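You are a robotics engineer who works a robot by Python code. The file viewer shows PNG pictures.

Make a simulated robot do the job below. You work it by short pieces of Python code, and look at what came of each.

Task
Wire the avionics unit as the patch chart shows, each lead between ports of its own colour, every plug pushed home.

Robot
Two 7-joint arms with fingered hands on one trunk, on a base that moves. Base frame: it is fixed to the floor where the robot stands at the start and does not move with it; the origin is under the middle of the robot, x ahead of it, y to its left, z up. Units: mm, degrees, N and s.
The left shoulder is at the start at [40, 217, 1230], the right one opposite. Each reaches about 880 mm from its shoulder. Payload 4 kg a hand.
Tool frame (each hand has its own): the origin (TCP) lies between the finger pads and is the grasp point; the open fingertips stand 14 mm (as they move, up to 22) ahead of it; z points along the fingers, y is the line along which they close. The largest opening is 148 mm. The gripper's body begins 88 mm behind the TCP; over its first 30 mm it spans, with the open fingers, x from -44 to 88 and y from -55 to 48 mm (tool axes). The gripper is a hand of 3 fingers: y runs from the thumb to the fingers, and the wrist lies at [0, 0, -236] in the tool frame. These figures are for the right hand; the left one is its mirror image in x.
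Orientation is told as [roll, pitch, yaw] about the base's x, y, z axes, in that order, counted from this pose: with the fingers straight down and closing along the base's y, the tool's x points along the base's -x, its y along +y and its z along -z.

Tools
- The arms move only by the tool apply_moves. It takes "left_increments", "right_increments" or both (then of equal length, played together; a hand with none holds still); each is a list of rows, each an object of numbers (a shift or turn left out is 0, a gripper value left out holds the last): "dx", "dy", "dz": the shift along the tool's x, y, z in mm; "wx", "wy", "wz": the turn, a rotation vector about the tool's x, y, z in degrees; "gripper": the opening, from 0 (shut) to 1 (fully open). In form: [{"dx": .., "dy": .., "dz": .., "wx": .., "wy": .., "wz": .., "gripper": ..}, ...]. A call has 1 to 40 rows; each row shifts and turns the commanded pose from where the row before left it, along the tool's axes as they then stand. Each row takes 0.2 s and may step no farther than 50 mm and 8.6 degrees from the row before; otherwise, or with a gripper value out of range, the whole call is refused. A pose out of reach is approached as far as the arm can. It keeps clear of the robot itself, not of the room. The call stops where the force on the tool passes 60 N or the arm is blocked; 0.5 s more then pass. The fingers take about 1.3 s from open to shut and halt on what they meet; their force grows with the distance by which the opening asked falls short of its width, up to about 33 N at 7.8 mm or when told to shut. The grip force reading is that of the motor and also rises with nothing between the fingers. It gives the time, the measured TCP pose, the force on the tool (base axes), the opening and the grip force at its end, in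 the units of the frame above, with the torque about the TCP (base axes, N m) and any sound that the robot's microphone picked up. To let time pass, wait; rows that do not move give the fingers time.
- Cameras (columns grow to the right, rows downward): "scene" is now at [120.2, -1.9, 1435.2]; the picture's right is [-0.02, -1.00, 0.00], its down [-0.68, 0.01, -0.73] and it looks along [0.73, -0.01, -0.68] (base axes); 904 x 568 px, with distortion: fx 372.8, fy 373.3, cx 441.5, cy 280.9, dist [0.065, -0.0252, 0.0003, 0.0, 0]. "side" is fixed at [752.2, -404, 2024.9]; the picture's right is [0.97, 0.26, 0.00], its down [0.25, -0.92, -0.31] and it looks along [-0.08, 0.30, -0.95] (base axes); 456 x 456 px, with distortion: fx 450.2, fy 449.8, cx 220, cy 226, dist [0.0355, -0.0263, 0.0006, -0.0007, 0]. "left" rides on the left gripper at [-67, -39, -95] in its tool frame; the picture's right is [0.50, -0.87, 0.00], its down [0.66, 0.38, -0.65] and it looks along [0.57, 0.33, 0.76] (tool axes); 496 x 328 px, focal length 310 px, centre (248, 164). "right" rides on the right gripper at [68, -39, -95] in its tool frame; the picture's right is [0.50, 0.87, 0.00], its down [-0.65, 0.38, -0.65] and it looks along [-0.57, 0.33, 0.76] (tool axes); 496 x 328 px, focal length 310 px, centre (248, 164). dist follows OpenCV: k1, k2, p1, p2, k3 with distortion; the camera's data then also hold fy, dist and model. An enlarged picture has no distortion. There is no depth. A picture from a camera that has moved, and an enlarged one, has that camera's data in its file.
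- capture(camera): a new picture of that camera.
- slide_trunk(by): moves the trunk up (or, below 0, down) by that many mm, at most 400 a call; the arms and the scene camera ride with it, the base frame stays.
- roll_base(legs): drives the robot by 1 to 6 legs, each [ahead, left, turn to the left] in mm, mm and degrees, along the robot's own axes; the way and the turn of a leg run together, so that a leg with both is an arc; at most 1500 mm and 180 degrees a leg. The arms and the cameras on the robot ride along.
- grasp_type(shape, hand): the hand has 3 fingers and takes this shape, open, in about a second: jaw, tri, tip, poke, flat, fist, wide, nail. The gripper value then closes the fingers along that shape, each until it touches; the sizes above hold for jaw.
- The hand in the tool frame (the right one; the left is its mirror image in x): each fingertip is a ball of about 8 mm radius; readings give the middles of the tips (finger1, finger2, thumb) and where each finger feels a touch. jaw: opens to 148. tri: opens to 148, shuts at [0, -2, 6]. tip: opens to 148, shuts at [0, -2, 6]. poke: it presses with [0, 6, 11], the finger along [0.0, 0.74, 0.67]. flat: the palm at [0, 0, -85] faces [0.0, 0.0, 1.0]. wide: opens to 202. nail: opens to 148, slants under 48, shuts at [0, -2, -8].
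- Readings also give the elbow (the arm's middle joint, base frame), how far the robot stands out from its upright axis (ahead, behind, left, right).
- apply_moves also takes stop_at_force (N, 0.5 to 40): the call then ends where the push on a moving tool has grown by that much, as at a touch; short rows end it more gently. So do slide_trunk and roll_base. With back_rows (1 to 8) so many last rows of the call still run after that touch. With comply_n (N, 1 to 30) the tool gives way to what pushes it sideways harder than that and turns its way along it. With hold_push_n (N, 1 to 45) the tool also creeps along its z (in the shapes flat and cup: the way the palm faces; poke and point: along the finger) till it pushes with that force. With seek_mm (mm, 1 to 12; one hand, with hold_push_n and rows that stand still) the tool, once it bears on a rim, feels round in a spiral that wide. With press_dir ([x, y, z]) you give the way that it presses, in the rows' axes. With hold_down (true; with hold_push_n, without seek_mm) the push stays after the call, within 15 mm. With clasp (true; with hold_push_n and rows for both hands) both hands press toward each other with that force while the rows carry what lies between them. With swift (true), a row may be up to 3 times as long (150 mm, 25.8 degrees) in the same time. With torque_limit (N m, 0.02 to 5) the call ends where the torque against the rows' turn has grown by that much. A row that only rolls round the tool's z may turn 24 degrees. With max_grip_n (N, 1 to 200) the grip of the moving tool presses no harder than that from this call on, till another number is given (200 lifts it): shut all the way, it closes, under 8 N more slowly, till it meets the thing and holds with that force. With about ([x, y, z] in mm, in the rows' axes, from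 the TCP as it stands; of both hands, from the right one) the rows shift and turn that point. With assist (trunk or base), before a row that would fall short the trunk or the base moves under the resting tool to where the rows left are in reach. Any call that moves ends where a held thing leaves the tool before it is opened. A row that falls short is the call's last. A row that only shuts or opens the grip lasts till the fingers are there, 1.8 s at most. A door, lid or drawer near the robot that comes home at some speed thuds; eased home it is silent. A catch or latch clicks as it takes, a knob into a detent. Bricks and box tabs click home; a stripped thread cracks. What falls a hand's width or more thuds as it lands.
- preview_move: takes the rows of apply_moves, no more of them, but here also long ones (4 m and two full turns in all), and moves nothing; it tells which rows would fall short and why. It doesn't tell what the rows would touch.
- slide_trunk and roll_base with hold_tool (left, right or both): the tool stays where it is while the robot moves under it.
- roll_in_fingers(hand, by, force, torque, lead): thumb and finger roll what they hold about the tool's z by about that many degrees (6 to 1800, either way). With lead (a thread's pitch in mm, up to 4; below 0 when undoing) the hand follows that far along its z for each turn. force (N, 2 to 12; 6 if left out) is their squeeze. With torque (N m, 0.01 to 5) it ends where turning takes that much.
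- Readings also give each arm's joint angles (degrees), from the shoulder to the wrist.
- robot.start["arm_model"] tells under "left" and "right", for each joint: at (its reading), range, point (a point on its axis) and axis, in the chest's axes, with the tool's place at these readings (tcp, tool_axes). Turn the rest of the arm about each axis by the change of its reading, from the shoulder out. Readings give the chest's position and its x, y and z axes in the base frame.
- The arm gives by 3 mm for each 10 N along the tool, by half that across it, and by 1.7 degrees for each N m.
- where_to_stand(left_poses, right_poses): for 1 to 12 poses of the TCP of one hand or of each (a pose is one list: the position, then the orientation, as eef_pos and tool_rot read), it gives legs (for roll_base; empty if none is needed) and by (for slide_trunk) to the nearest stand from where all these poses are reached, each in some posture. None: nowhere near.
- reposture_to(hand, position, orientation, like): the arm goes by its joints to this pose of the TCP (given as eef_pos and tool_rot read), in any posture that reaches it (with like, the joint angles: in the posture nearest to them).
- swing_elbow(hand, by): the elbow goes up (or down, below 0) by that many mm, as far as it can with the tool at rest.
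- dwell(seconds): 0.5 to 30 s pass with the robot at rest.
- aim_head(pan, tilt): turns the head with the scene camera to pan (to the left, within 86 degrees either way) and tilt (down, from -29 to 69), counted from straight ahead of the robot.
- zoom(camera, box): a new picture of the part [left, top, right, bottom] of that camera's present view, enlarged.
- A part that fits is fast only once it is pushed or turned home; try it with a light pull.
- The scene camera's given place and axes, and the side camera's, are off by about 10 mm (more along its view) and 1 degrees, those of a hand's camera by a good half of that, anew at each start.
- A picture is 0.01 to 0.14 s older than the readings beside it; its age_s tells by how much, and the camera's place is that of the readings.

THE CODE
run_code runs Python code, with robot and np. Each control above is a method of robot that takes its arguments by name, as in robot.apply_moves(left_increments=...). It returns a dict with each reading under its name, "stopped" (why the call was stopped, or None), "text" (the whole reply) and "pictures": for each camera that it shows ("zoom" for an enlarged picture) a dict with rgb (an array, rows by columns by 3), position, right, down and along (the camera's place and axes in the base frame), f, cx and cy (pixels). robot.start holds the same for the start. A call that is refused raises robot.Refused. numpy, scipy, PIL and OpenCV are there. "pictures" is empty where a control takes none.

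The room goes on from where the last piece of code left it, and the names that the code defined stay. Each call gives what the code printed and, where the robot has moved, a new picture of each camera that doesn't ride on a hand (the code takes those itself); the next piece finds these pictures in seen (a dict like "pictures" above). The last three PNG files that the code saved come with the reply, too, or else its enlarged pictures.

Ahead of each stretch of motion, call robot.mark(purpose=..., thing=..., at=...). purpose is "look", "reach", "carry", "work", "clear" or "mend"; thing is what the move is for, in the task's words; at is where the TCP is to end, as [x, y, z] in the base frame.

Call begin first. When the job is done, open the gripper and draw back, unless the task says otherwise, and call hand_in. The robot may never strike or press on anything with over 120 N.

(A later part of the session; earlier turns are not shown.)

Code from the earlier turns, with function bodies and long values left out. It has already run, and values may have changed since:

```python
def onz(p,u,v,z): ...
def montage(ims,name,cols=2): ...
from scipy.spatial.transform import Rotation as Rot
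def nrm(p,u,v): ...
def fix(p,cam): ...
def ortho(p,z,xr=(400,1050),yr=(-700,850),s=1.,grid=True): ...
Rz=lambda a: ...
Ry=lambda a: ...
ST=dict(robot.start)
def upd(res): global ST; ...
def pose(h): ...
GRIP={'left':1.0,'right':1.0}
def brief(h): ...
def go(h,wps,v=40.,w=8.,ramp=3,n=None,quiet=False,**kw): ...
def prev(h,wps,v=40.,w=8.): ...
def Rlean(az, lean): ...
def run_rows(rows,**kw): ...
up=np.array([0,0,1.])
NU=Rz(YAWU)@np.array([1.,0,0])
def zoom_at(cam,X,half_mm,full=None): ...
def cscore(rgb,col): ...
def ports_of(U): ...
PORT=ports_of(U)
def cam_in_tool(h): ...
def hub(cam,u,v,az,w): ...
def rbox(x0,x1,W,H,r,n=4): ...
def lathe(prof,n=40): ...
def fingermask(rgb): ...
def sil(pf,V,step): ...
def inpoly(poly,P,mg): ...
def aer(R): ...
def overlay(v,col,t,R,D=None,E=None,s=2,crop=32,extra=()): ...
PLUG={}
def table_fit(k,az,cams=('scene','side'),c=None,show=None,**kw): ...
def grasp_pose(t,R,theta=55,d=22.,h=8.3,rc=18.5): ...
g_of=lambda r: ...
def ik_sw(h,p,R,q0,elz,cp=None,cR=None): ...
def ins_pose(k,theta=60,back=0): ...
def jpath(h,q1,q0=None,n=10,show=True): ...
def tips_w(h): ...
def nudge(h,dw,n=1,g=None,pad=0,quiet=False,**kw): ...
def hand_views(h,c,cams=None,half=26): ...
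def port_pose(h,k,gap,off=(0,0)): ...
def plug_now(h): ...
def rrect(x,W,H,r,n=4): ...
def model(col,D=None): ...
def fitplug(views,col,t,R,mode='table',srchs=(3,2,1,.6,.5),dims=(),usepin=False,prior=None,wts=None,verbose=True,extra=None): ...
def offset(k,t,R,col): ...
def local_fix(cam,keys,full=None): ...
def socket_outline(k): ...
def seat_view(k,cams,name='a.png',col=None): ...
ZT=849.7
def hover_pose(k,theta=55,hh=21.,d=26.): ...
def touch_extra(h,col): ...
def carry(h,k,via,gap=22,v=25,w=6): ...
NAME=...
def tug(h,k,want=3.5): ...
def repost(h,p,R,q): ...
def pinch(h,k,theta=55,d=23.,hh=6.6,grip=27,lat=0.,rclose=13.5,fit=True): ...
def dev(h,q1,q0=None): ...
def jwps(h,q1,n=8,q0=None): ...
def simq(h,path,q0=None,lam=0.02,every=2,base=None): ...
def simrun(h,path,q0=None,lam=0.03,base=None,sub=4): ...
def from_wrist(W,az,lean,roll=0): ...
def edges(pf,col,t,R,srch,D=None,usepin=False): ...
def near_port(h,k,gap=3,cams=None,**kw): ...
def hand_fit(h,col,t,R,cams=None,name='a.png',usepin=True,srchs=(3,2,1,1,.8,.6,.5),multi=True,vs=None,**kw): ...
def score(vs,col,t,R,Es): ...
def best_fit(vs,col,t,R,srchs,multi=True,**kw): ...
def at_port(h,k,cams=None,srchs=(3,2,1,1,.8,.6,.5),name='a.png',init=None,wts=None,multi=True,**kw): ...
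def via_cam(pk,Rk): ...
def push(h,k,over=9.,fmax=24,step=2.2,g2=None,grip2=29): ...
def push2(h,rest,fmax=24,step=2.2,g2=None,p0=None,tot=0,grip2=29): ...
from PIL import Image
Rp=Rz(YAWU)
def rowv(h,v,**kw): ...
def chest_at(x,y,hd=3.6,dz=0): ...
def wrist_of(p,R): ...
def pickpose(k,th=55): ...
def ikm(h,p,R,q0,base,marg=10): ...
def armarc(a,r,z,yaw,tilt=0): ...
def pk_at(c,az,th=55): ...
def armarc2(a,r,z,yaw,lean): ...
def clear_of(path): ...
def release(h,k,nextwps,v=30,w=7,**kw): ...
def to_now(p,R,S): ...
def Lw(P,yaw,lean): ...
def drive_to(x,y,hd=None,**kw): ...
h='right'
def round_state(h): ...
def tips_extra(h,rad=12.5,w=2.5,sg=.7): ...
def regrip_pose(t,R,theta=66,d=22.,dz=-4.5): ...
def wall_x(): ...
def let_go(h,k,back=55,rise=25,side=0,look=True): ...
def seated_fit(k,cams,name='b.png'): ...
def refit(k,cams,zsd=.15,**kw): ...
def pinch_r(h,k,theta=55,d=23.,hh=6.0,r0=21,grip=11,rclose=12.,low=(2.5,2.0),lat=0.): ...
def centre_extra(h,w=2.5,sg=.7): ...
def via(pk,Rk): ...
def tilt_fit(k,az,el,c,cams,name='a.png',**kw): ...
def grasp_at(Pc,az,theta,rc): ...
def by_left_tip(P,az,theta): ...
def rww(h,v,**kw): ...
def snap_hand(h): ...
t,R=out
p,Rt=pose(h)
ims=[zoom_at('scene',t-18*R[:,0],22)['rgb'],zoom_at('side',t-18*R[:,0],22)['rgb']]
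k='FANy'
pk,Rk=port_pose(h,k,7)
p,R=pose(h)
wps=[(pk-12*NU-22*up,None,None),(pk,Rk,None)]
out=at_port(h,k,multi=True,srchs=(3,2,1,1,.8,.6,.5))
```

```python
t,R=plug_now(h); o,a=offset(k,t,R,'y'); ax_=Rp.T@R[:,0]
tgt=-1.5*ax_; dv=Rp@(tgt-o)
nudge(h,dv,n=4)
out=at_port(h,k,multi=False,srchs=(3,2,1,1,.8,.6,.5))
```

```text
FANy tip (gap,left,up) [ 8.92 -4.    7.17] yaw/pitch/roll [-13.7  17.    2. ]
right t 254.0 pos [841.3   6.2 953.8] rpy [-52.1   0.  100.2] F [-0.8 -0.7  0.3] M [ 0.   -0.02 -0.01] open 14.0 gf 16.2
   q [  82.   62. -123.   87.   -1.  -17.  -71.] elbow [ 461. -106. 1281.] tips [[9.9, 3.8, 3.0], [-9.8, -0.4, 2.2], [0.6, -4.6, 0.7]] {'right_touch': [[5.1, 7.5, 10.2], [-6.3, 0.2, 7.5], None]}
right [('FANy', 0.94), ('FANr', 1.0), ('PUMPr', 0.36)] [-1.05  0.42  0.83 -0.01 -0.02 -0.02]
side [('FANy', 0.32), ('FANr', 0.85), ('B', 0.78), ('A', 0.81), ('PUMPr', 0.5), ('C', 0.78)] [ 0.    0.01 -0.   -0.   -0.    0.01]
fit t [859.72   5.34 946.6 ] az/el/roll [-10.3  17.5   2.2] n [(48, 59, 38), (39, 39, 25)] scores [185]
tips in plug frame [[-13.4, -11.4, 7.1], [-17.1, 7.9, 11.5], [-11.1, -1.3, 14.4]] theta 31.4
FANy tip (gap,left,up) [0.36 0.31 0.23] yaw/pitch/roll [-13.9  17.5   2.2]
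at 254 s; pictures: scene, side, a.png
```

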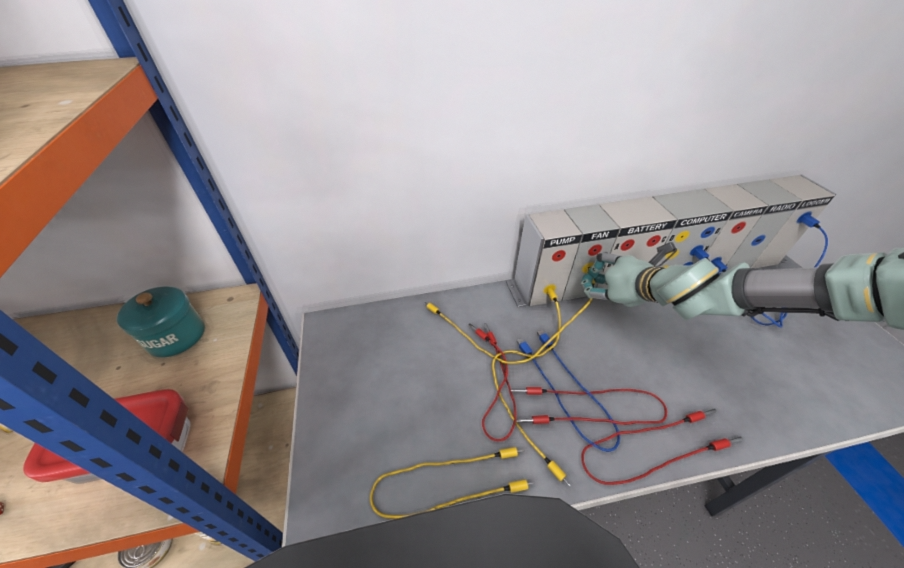

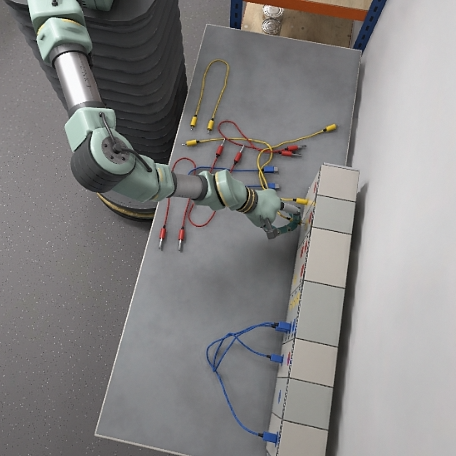

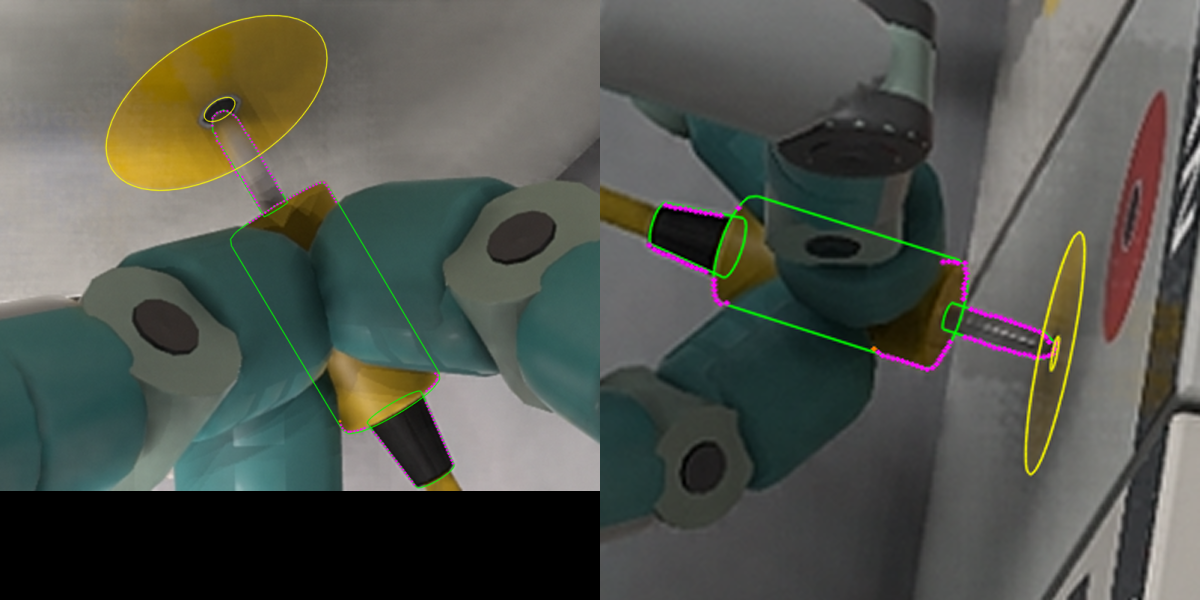

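```python
p0=pose(h)[0]; robot.mark(purpose='work',thing='push the plug home in '+NAME[k],at=(p0+Rp@np.array([8,-5.5,7])).round().tolist())
rows=[rowv(h,[1.7,-.6,.4]),rowv(h,[1.7,-.4,.6])]+[rowv(h,[0.4,-1.6,2.15]) for _ in range(3)]+[dict(dx=0.)]*2
ST.pop(h+'_mean force',None)
res=run_rows({h:rows},stop_at_force=6); print('adv',(Rp.T@(pose(h)[0]-p0)).round(1),'F',(Rp.T@np.array(ST.get(h+'_mean force',ST[h+'_wrist_force']))).round(1)); brief(h)
t,R=plug_now(h)
out=at_port(h,k,init=(PORT[k]-10.5*NU+[0,0,-1],Rp@Rz(-4)@Ry(-5)),multi=True,srchs=(3,2,1,1,.8,.6,.5))
```

```text
STOP: stopped in row 6 (right hand): the held thing left the tool; the commanded pose is now the measured one ['heard: thud', 'stopped in row 6 (right hand): the held thing left the tool; the commanded pose is now the measured one']
adv [ 3.3 -4.4  2.9] F [-0.8 -0.4 -0.3]
right t 255.5 pos [844.9   2.  956.7] rpy [-51.9   0.1 100.2] F [-0.8 -0.5 -0.3] M [0.   0.02 0.02] open 11.0 gf 15.9
   q [  83.   62. -124.   86.   -0.  -16.  -71.] elbow [ 458. -104. 1282.] tips [[6.4, 3.3, 2.8], [-8.3, 1.9, 2.6], [0.6, -4.6, 0.7]] {}
right [('FANy', 0.97), ('FANr', 1.0)] [-0.08  0.25  0.46  0.   -0.01 -0.02]
side [('FANy', 0.35), ('FANr', 0.79), ('B', 0.79), ('A', 0.78), ('PUMPr', 0.56), ('C', 0.79)] [ 0.    0.01 -0.01 -0.   -0.    0.01]
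no edges
no edges
no edges
no edges
no edges
no fit
tips in plug frame [[-15.8, -6.4, 4.3], [-17.7, 8.1, 5.7], [-13.1, -0.1, 11.6]] theta 45.8
FANy tip (gap,left,up) [-3.02 -0.95  0.19] yaw/pitch/roll [-4.  5. -0.]
at 256 s; pictures: scene, side, 1241_zoom.png, 1242_zoom.png, 1243_zoom.png
```

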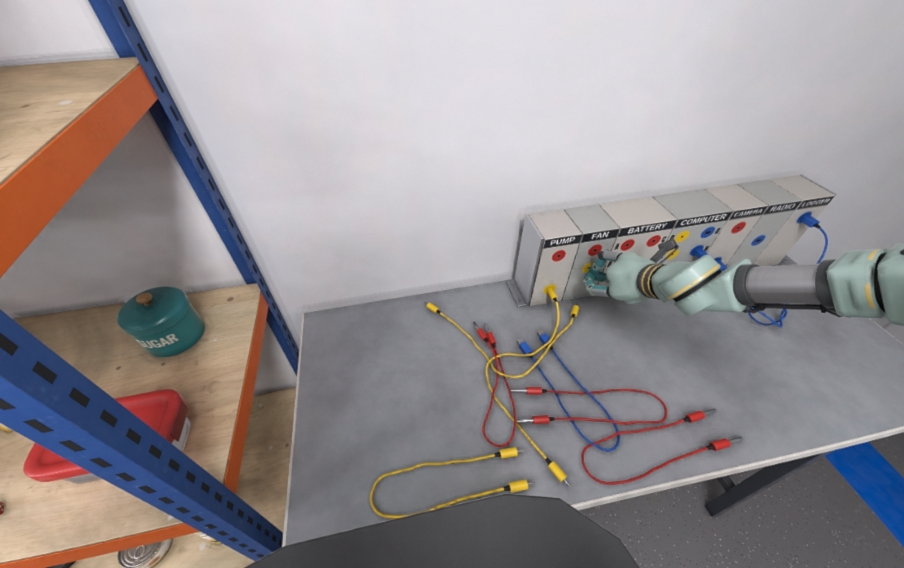

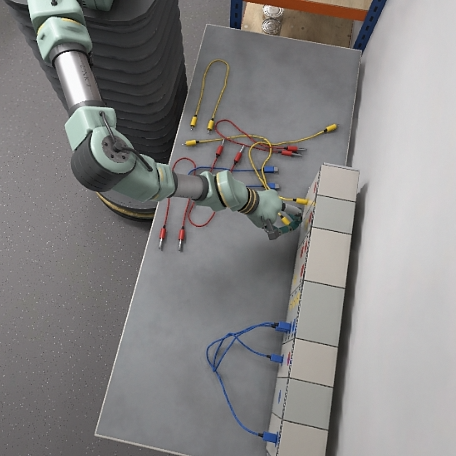

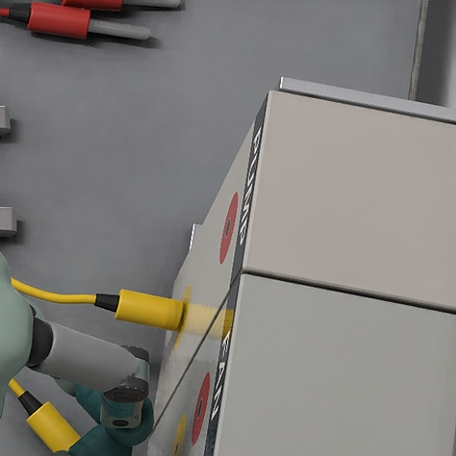

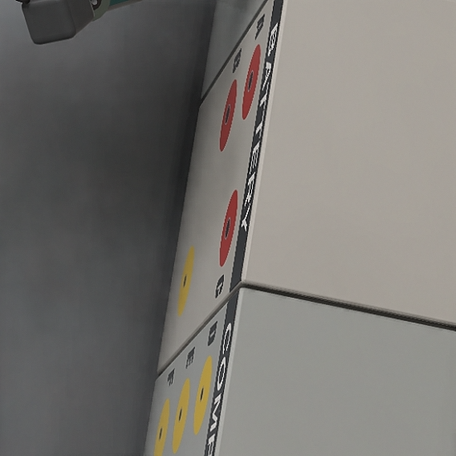

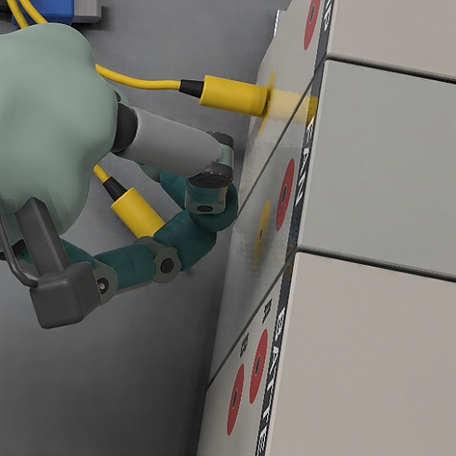

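```python
p,R=pose(h)
robot.mark(purpose='mend',thing='yellow plug that slipped out: take it with the nails',at=[815,25,866])
go(h,[(np.array([775,-5,950.]),Rlean(-10,48),.3)],v=22,w=5,quiet=True)
res=upd(robot.grasp_type(shape='nail',hand='right')); print(res['text'][:300]); GRIP[h]=1.0; brief(h)
res=run_rows({h:[dict(gripper=g_of(21)),dict(dx=0.)]}); brief(h)
p,R=pose(h)
ims=[zoom_at(c,p-25*R[:,2],55)['rgb'] for c in ('side','scene')]+[robot.capture(camera='right')['pictures']['right']['rgb']]
Image.fromarray(np.hstack([np.array(Image.fromarray(i).resize((650,int(650*i.shape[0]/i.shape[1]))).crop((0,0,650,650))) for i in ims])).save('b.png')
```

```text
t: 258.6
left_eef_pos: [164.2, 1105.9, 1152.4]
left_tool_rot: [-1.6, -0.1, 104.1]
left_wrist_force: [-0.5, 0.0, -3.3]
left_moment: [-0.02, 0.11, -0.02]
left_opening: 3.5
left_finger_force: 28.3
left_shape: jaw
left_fingertips: [[-4.9, 3.9, 4.4], [4.5, 3.7, 5.0], [-0.1, -8.0, 4.5]]
left_touch: [-, -,
right t 258.6 pos [776.2  -4.8 952.2] rpy [-48.1  -0.2  80.3] F [-0.7  0.3  0.2] M [0.01 0.01 0.02] open 140.1 gf 0.1
   q [  81.   67. -122.  106.   22.  -52.  -62.] elbow [ 437. -118. 1284.] tips [[70.9, 39.3, 6.1], [-69.6, 39.7, 6.5], [0.0, -80.5, 5.6]] {}
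right t 261.7 pos [776.2  -4.8 952.2] rpy [-48.1  -0.2  80.3] F [ 1.  -0.2 -0.3] M [ 0.01 -0.01 -0.01] open 24.8 gf 0.1
   q [  81.   67. -122.  106.   22.  -52.  -62.] elbow [ 437. -118. 1284.] tips [[18.5, 10.0, -8.2], [-17.8, 10.2, -8.3], [0.1, -21.4, -7.9]] {}
at 262 s; pictures: scene, side, b.png
```

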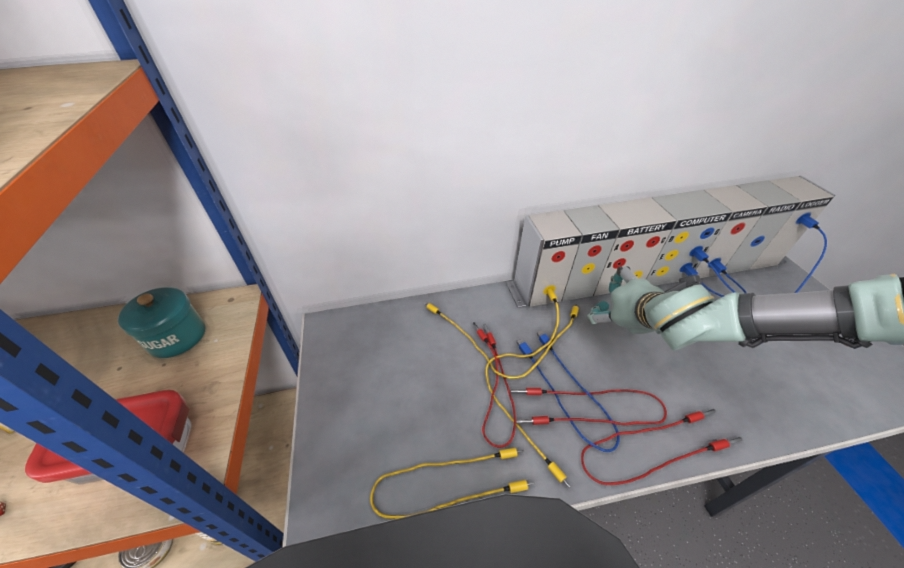

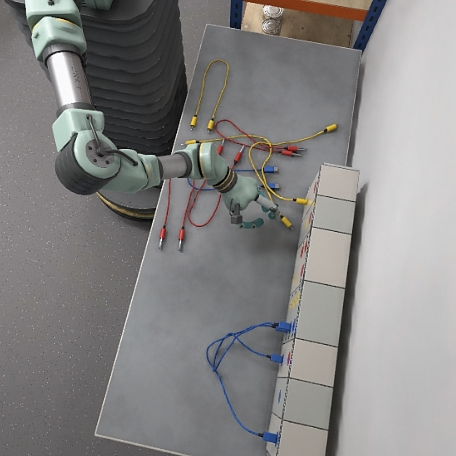

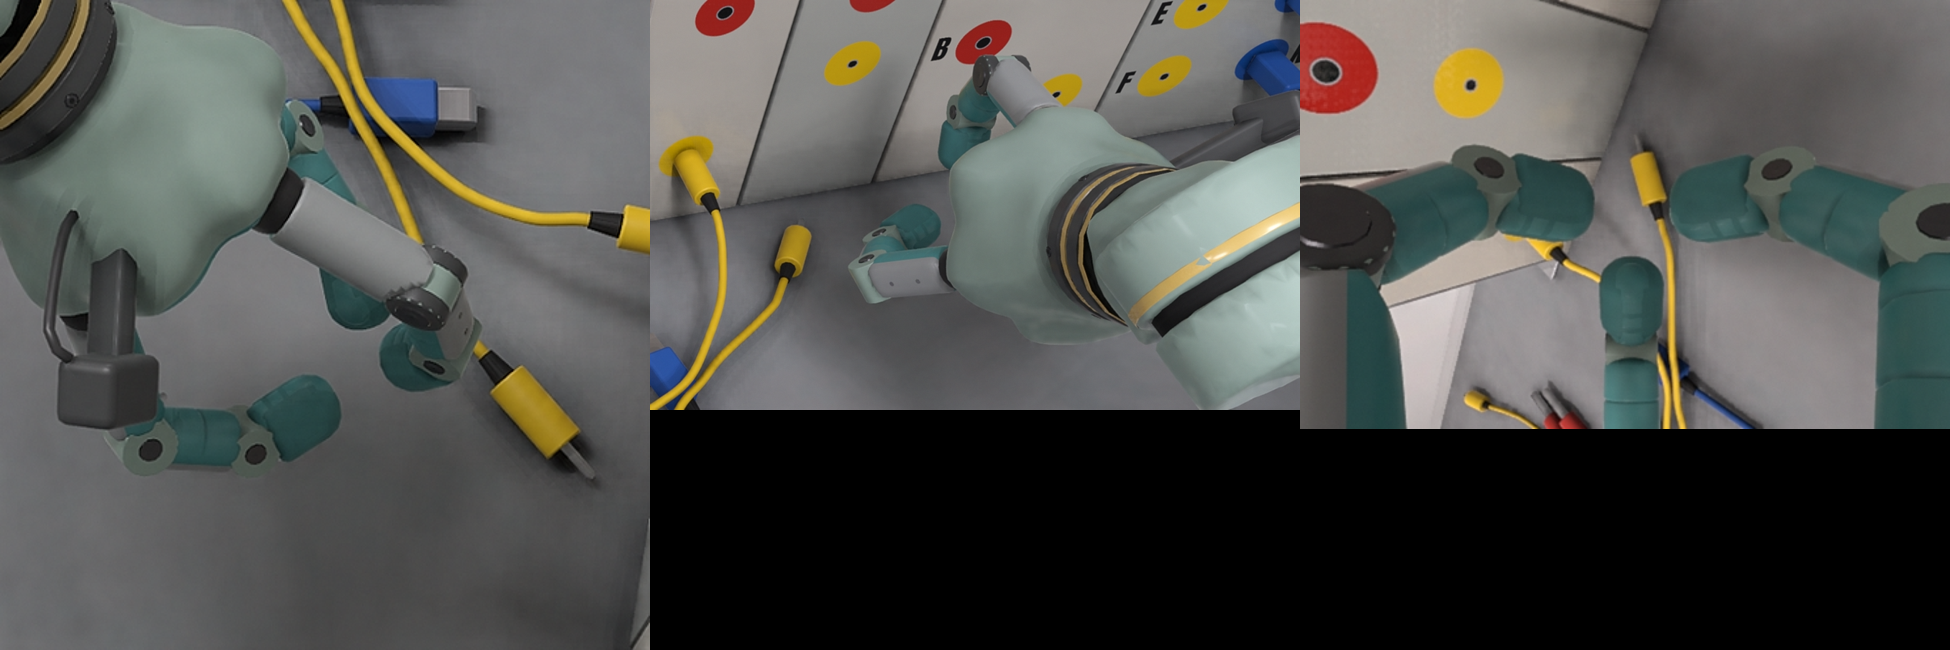

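```python
p,R=pose(h)
vs_=fix(zoom_at('side',p-25*R[:,2],55),'side'); vh=fix(robot.capture(camera='right')['pictures']['right'],'right'); sc=456/650
def tri2(a,uva,b,uvb):
    oa,ob=a['position'],b['position']; da=np.c_[a['right'],a['down'],a['along']]@np.r_[nrm(a,*uva),1]; db=np.c_[b['right'],b['down'],b['along']]@np.r_[nrm(b,*uvb),1]
    s=np.linalg.lstsq(np.c_[da,-db],ob-oa,rcond=None)[0]; A=oa+s[0]*da; B=ob+s[1]*db; return (A+B)/2,np.linalg.norm(A-B)
for nm,a,b in (('f1 DIP',(255,454),(362.5,128)),('f1 PIP',(150,450),(484.6,169.4)),('th DIP',(434,366),(142.7,128)),('th PIP',(418,305),(29,169))):
    P,e=tri2(vs_,np.array(a)*sc,vh,b); l=R.T@(P-p)
    c=np.array([.866,.5,0]) if nm[0]=='f' else np.array([0,-1.,0])
    print(nm,l.round(1),'radial',(l@c).round(1),'lateral',(l@np.cross([0,0,1],c)).round(1),round(e,1))
ims=[zoom_at('right',p+R@np.array(c),24)['rgb'] for c in ((22,12,-10),(0,-25,-10),(-22,12,-10))]+[zoom_at('side',p+R@np.array((22,12,-10)),22)['rgb'],zoom_at('scene',p+R@np.array((-22,12,-10)),22)['rgb'][:456,200:696]]
montage([(255*(np.asarray(i)/255.)**.6) for i in ims],'a.png',3)
```

```text
f1 DIP [ 39.2  16.6 -15. ] radial 42.2 lateral -5.2 1.3
f1 PIP [ 55.5  23.  -45.6] radial 59.5 lateral -7.8 0.5
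th DIP [  7.1 -40.2 -15.1] radial 40.2 lateral 7.1 0.3
th PIP [  5.1 -57.5 -43.1] radial 57.5 lateral 5.1 2.3
at 262 s; pictures: a.png
```

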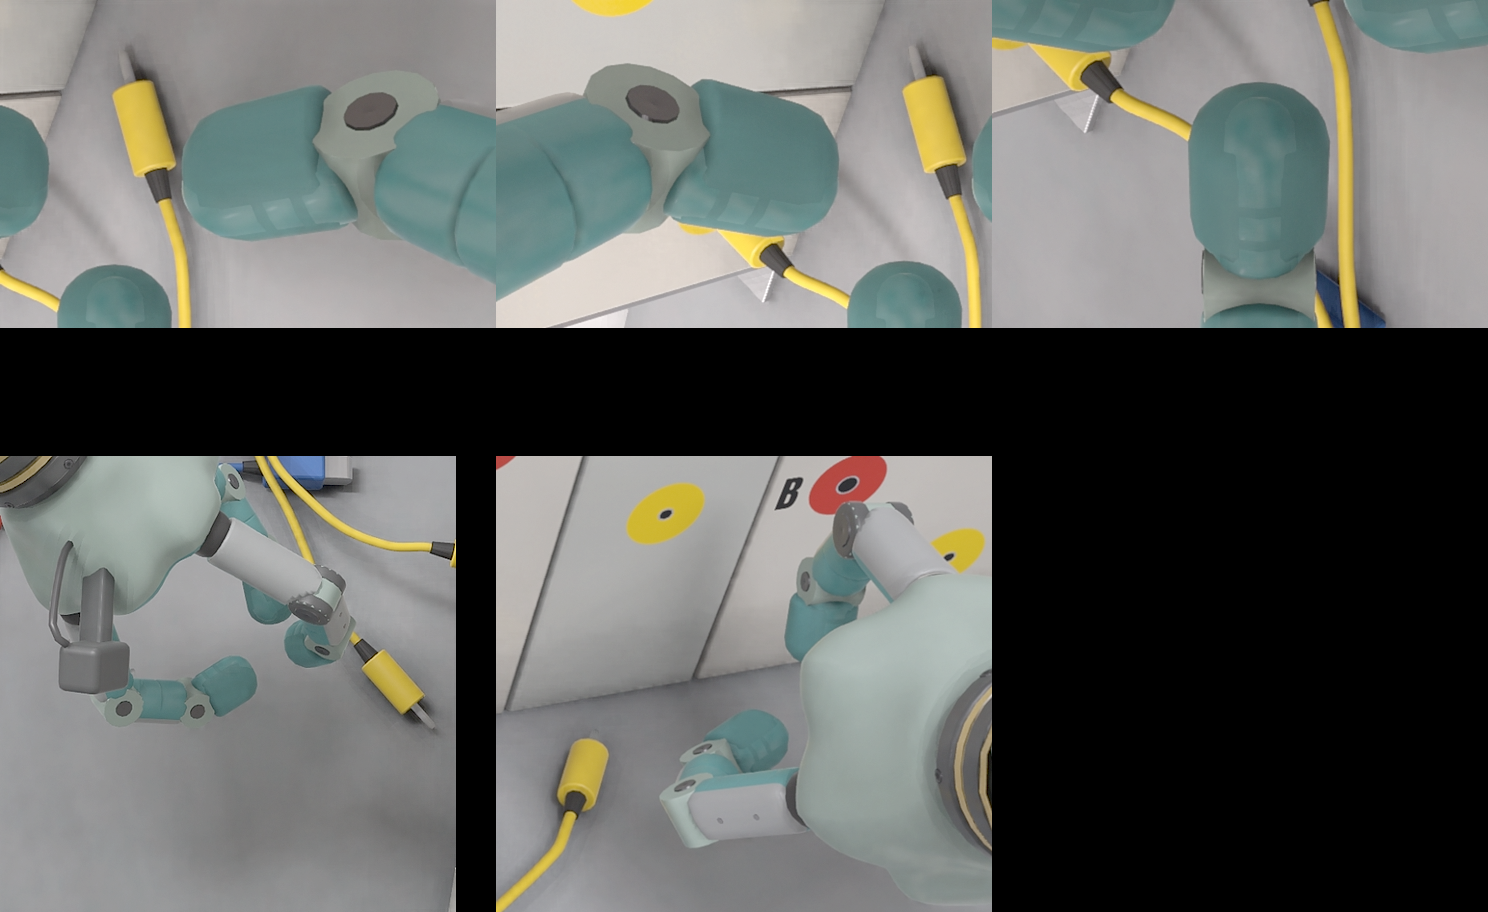

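```python
sv=fix(seen['scene'],'scene'); c=onz(sv,574,312,ZT+8); print(c)
t,R=tilt_fit('Y3a',-35,-3,c,('scene','side','right'),name='b.png')
z=fix(robot.zoom(camera='scene',box=[410,270,650,500])['pictures']['zoom'],'scene'); 
Image.fromarray(ortho(z,ZT+4,(470,940),(-60,400),s=2.2)).save('a.png')
```

```text
[830.325  30.322 857.7  ]
fit t [840.45  20.8  856.43] az/el/roll [-38.5   -0.42  -0.1 ] n [(56, 2, 10), (91, 9, 23), (156, 40, 43)] rms 0.55 sd [0.05 0.06 0.09 0.01 0.39 0.29] {}
at 262 s; pictures: b.png, a.png
```

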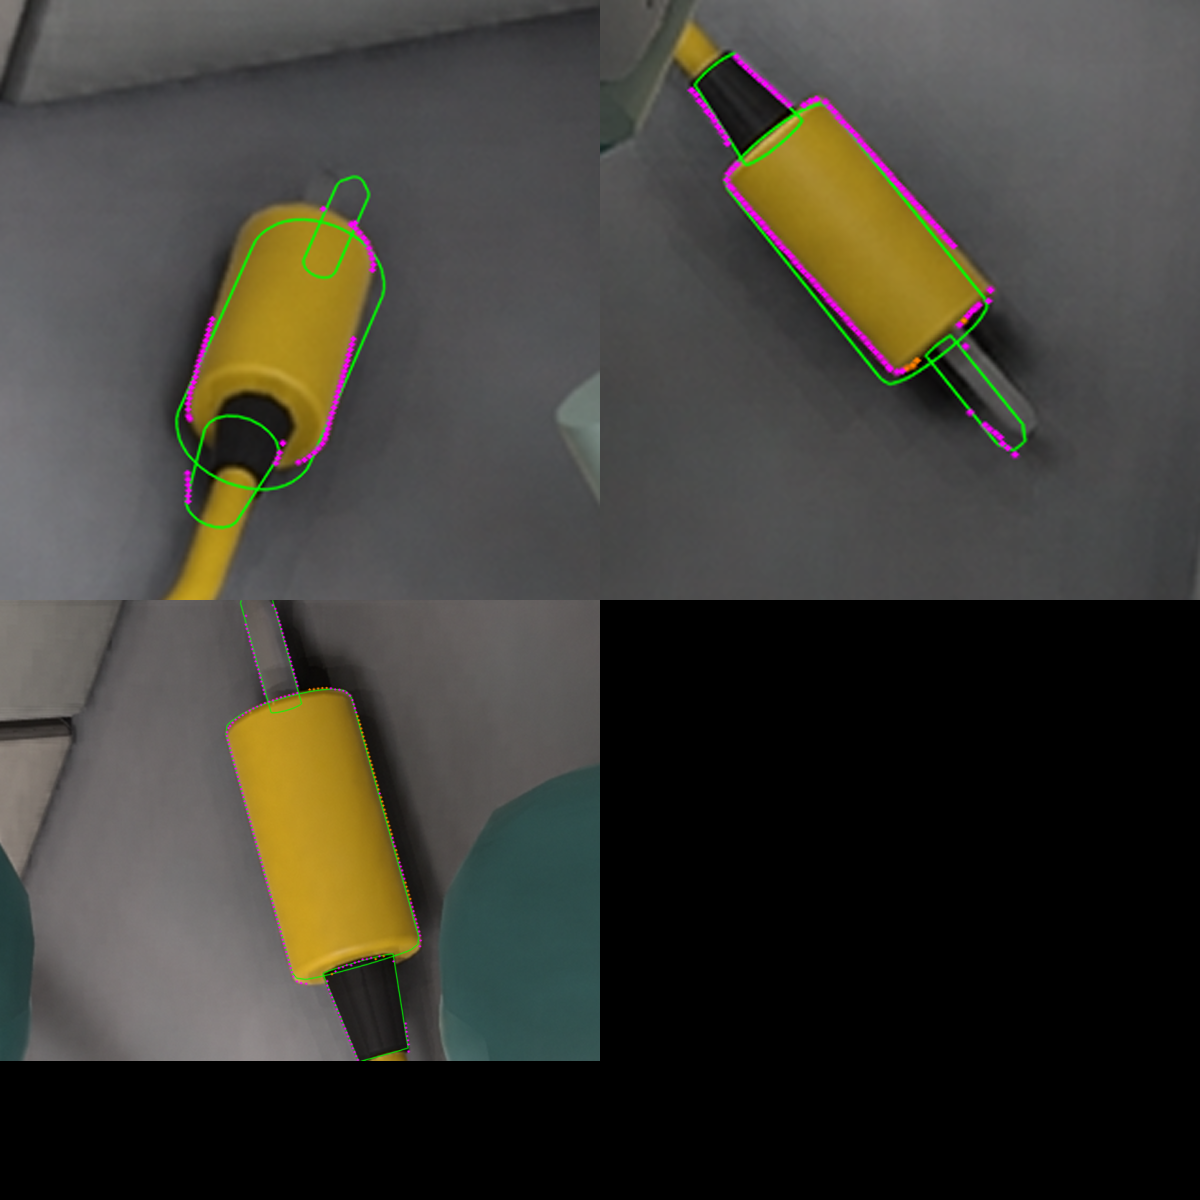

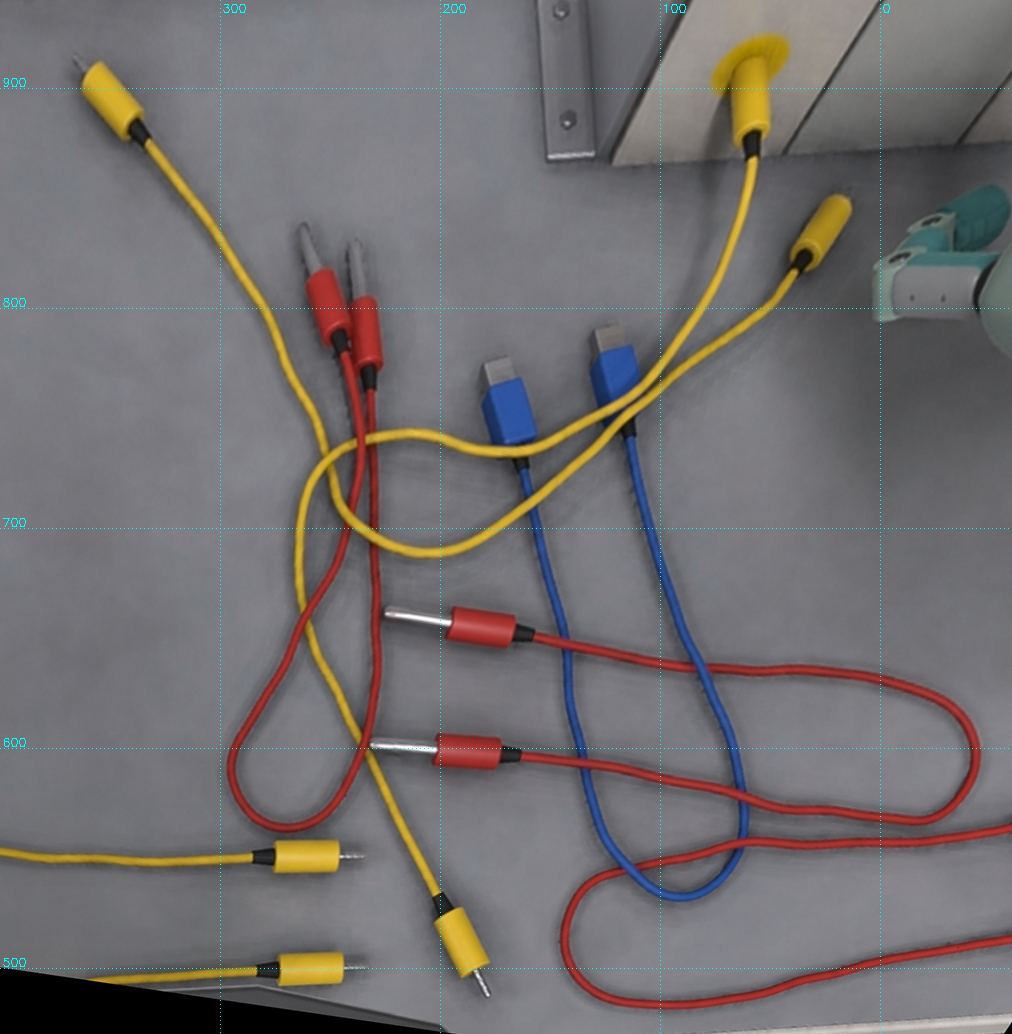

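```python
def grasp_at(Pc,az,theta,rc,zt=6.): 
    Rt=Rlean(az,theta); return np.array(Pc,float)-Rt@np.array([0,rc/2,zt]),Rt
k='Y3a'; t,R=PLUG[k]
Pc=t-17*R[:,0]; Pc[2]=ZT+16
gp,gR=grasp_at(Pc,2,40,24,-8)
wps=[(gp+[-10,-8,35],gR,g_of(24)),(gp,gR,None)]
tx=prev(h,wps,18,4)
go(h,wps,v=18,w=4,stop_at_force=None) if False else go(h,wps,v=18,w=4)
res=nudge(h,[0,0,-9],n=4,pad=1,stop_at_force=3)
print('h',(tips_w(h)[:,2]-ZT).round(1))
tc=ST.get(h+'_touch') or []
for T,c in zip(ST[h+'_fingertips'],tc):
    if c: print('touch offset',(np.array(c)-T).round(1),'height',(pose(h)[0]+pose(h)[1]@np.array(c))[2]-ZT)
p,Rt=pose(h)
ims=[zoom_at(c,tips_w(h).mean(0),45)['rgb'] for c in ('side','scene')]+[robot.capture(camera='right')['pictures']['right']['rgb']]
Image.fromarray(np.hstack([np.array(Image.fromarray(i).resize((650,int(650*i.shape[0]/i.shape[1]))).crop((0,0,650,650))) for i in ims])).save('b.png')
```

```text
10 rows: every row is in reach
right fingertips at the last pose, as now bent (base frame): [[828.0, 14.0, 865.0], [827.0, 50.0, 865.0], [851.0, 33.0, 885.0]]
right t 264.3 pos [839.8  31.3 866.8] rpy [-40.4  -0.2  91.5] F [-4.4 -0.5  2.5] M [ 0.   -0.18 -0.02] open 30.7 gf 0.1
   q [  75.   51. -122.   79.   29.  -26.  -84.] elbow [ 506.  -60. 1244.] tips [[19.8, 11.3, -7.4], [-20.5, 12.3, -7.7], [0.5, -23.3, -8.9]] {'right_touch': [None, None, [0.3, -50.5, -9.2]]}
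STOP: stopped in row 4 (right hand): the force on the tool changed by as much as was asked; the commanded pose now lies on the row's line, as far along as the tool got ["stopped in row 4 (right hand): the force on the tool changed by as much as was asked; the commanded pose now lies on the row's line, as far along as the tool got"]
right t 265.6 pos [838.8  32.7 861.8] rpy [-40.6  -0.1  91.7] F [-4.4 -0.3  0. ] M [-0.01 -0.11  0.  ] open 31.6 gf 0.0
   q [  74.   51. -121.   78.   28.  -26.  -83.] elbow [ 504.  -60. 1239.] tips [[21.1, 12.6, -7.5], [-20.5, 12.3, -7.7], [0.7, -24.0, -8.2]] {'right_touch': [None, None, [-0.2, -52.2, -8.9]]}
h [ 9.6 10.  33.9]
touch offset [ -0.9 -28.2  -0.7] height 52.82821581006385
at 266 s; pictures: scene, side, b.png
```

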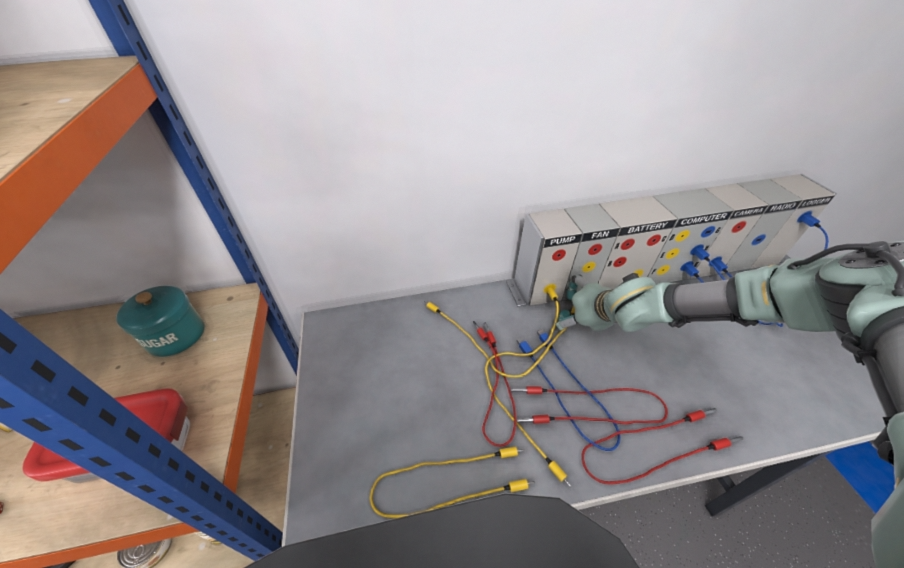

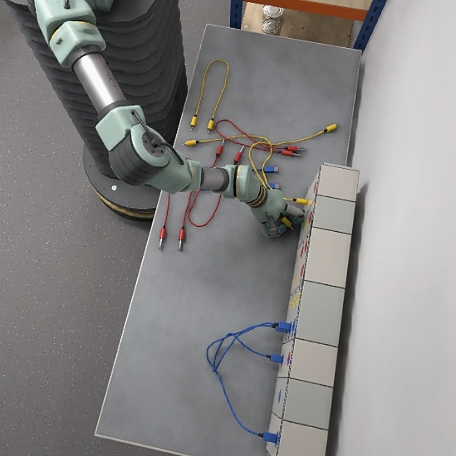

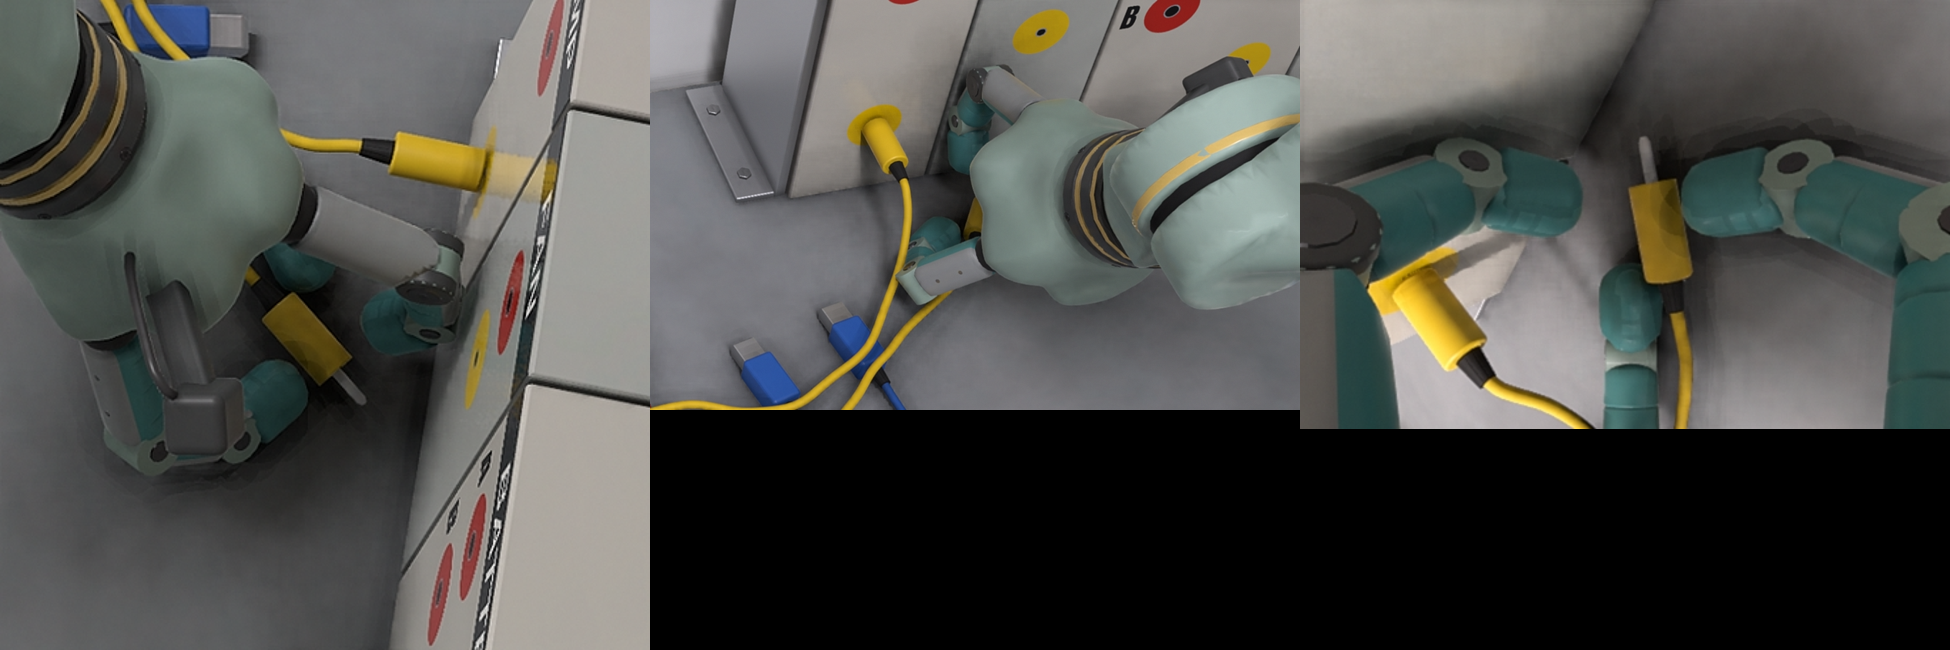

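```python
def touches(h):
    p,R=pose(h)
    for T,c in zip(ST[h+'_fingertips'],ST.get(h+'_touch') or []):
        print('  tip',T,'h',round((p+R@np.array(T))[2]-ZT,1),'touch offset',None if c is None else ((np.array(c)-T).round(1).tolist(),'h',round((p+R@np.array(c))[2]-ZT,1)))
res=run_rows({h:[rww(h,[-3.5,0,-1],gripper=g_of(22)),rww(h,[0,0,-2.5]),dict(dx=0.)]}); brief(h); touches(h)
res=run_rows({h:[rww(h,[0,0,-1.5],gripper=g_of(16)),rww(h,[0,0,-1.],gripper=g_of(9)),dict(dx=0.),dict(dx=0.)]},max_grip_n=10); brief(h); touches(h)
ims=[zoom_at(c,tips_w(h).mean(0),40)['rgb'] for c in ('side','scene','right')]
Image.fromarray(np.hstack([np.array(Image.fromarray(i).resize((650,int(650*i.shape[0]/i.shape[1]))).crop((0,0,650,650))) for i in ims])).save('b.png')
```

```text
right t 266.8 pos [837.8  33.5 861. ] rpy [-40.    0.   91.7] F [-0.2 -0.2  6. ] M [0.01 0.14 0.03] open 28.1 gf 0.1
   q [  74.   51. -122.   78.   29.  -26.  -84.] elbow [ 504.  -58. 1238.] tips [[20.4, 11.1, -8.6], [-19.7, 10.9, -7.0], [0.2, -21.4, -7.1]] {'right_touch': [[37.7, 27.0, -8.1], [-37.7, 27.2, -7.9], None]}
  tip [20.4, 11.1, -8.6] h 10.8 touch offset ([17.3, 15.9, 0.5], 'h', np.float64(0.1))
  tip [-19.7, 10.9, -7.0] h 9.7 touch offset ([-18.0, 16.3, -0.9], 'h', np.float64(-0.1))
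  tip [0.2, -21.4, -7.1] h 30.5 touch offset None
right t 268.3 pos [836.8  32.7 857.7] rpy [-40.1  -0.1  91.6] F [-1.3 -0.4  6.5] M [-0.11  0.12 -0.02] open 12.4 gf 7.1
   q [  74.   51. -122.   78.   28.  -26.  -84.] elbow [ 508.  -55. 1239.] tips [[14.1, 6.0, -7.9], [-11.8, 5.6, -7.6], [-0.1, -11.8, -9.4]] {'right_touch': [[7.1, 4.8, -0.6], [-6.7, 4.7, -3.3], [4.6, -7.0, -1.8]]}
  tip [14.1, 6.0, -7.9] h 10.2 touch offset ([-7.0, -1.2, 7.3], 'h', np.float64(5.4))
  tip [-11.8, 5.6, -7.6] h 10.2 touch offset ([5.1, -0.9, 4.3], 'h', np.float64(7.5))
  tip [-0.1, -11.8, -9.4] h 22.8 touch offset ([4.7, 4.8, 7.6], 'h', np.float64(13.9))
at 268 s; pictures: scene, side, b.png
```

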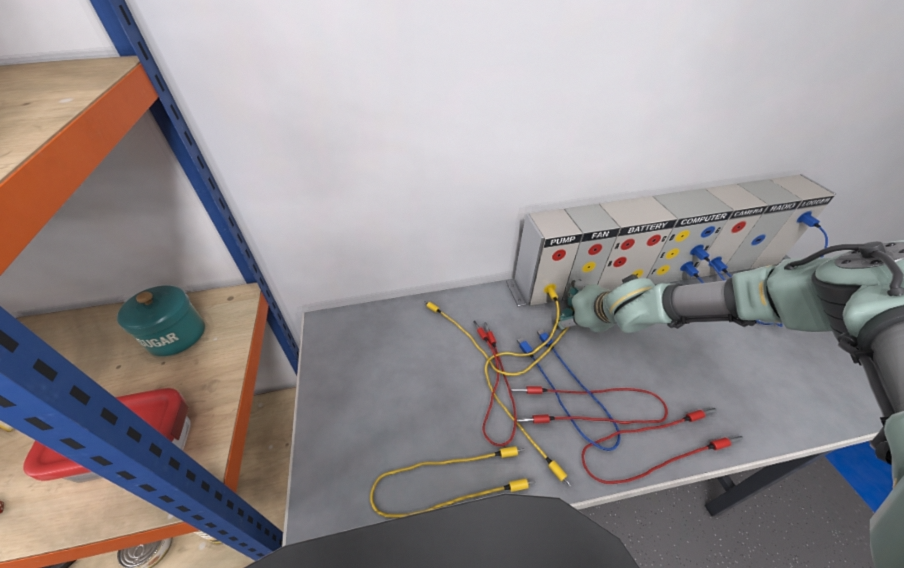

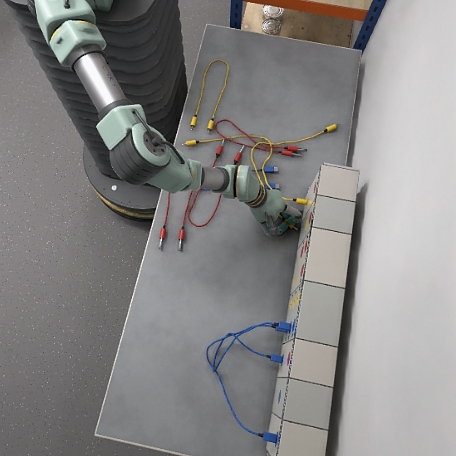

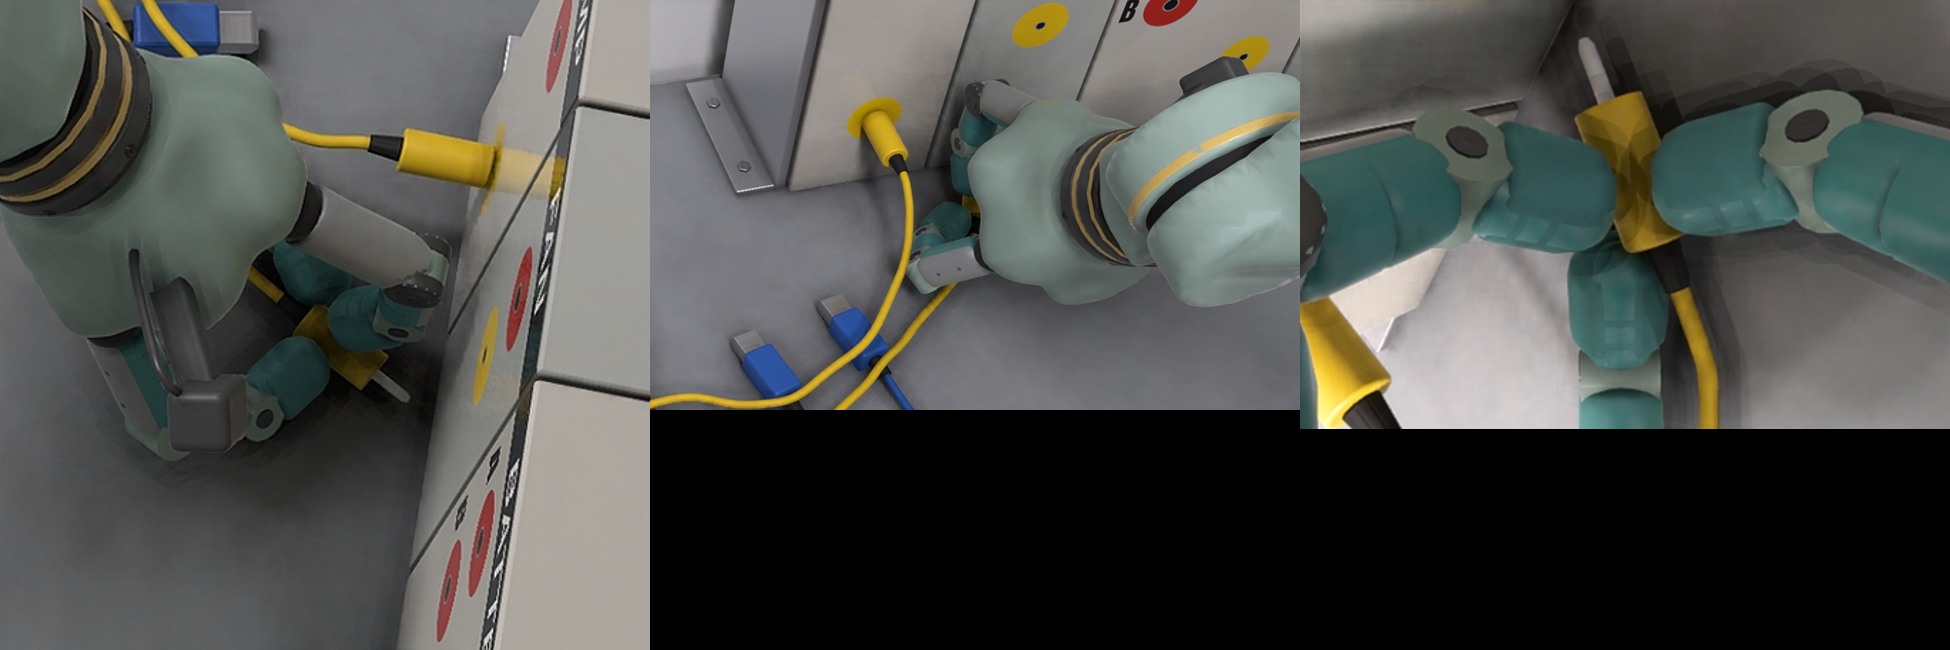

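```python
C=tips_w(h)[:2].mean(0); p,Rt=pose(h); print(C)
w1=grasp_at(C+[-12,-14,4.5],-6,39,12,-8); w2=grasp_at(C+[-30,-36,5],-22,37,12,-8)
go(h,[w1+(None,),w2+(None,)],v=9,w=4,ramp=2); touches(h)
C=tips_w(h)[:2].mean(0); Rg=Rz(-45)
t,R=tilt_fit(k,-45,-3,C*[1,1,0]+6*Rg[:,0]+[0,0,ZT+8],('right','side'))
print('tips',((tips_w(h)-t)@R).round(1).tolist())
```

```text
[827.407  31.283 859.89 ]
right t 270.6 pos [805.6  -8.3 860.6] rpy [-37.    0.5  68.2] F [0.5 0.6 2.9] M [-0.02 -0.02 -0.01] open 10.5 gf 10.3
   q [  74.   53. -119.   84.   42.  -49.  -67.] elbow [ 500.  -64. 1240.] tips [[12.5, 6.3, -7.6], [-11.8, 5.6, -7.6], [0.0, -9.8, -9.6]] {'right_touch': [[7.0, 6.9, -1.1], [-5.7, 5.8, -2.1], [1.4, -4.6, -2.5]]}
  tip [12.5, 6.3, -7.6] h 13.3 touch offset ([-5.5, 0.6, 6.5], 'h', np.float64(7.7))
  tip [-11.8, 5.6, -7.6] h 13.5 touch offset ([6.1, 0.2, 5.5], 'h', np.float64(9.0))
  tip [0.0, -9.8, -9.6] h 24.5 touch offset ([1.4, 5.2, 7.1], 'h', np.float64(15.7))
fit t [820.22 -20.27 856.73] az/el/roll [-36.06  -6.9    0.77] n [(76, 21, 2), (26, 12, 8)] rms 0.5 sd [0.11 0.29 0.39 0.01 1.66 1.14] {}
tips [[-25.7, -13.3, 3.4], [-31.1, 10.3, 2.6], [-18.9, 1.9, 15.3]]
at 271 s; pictures: scene, side, a.png
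```

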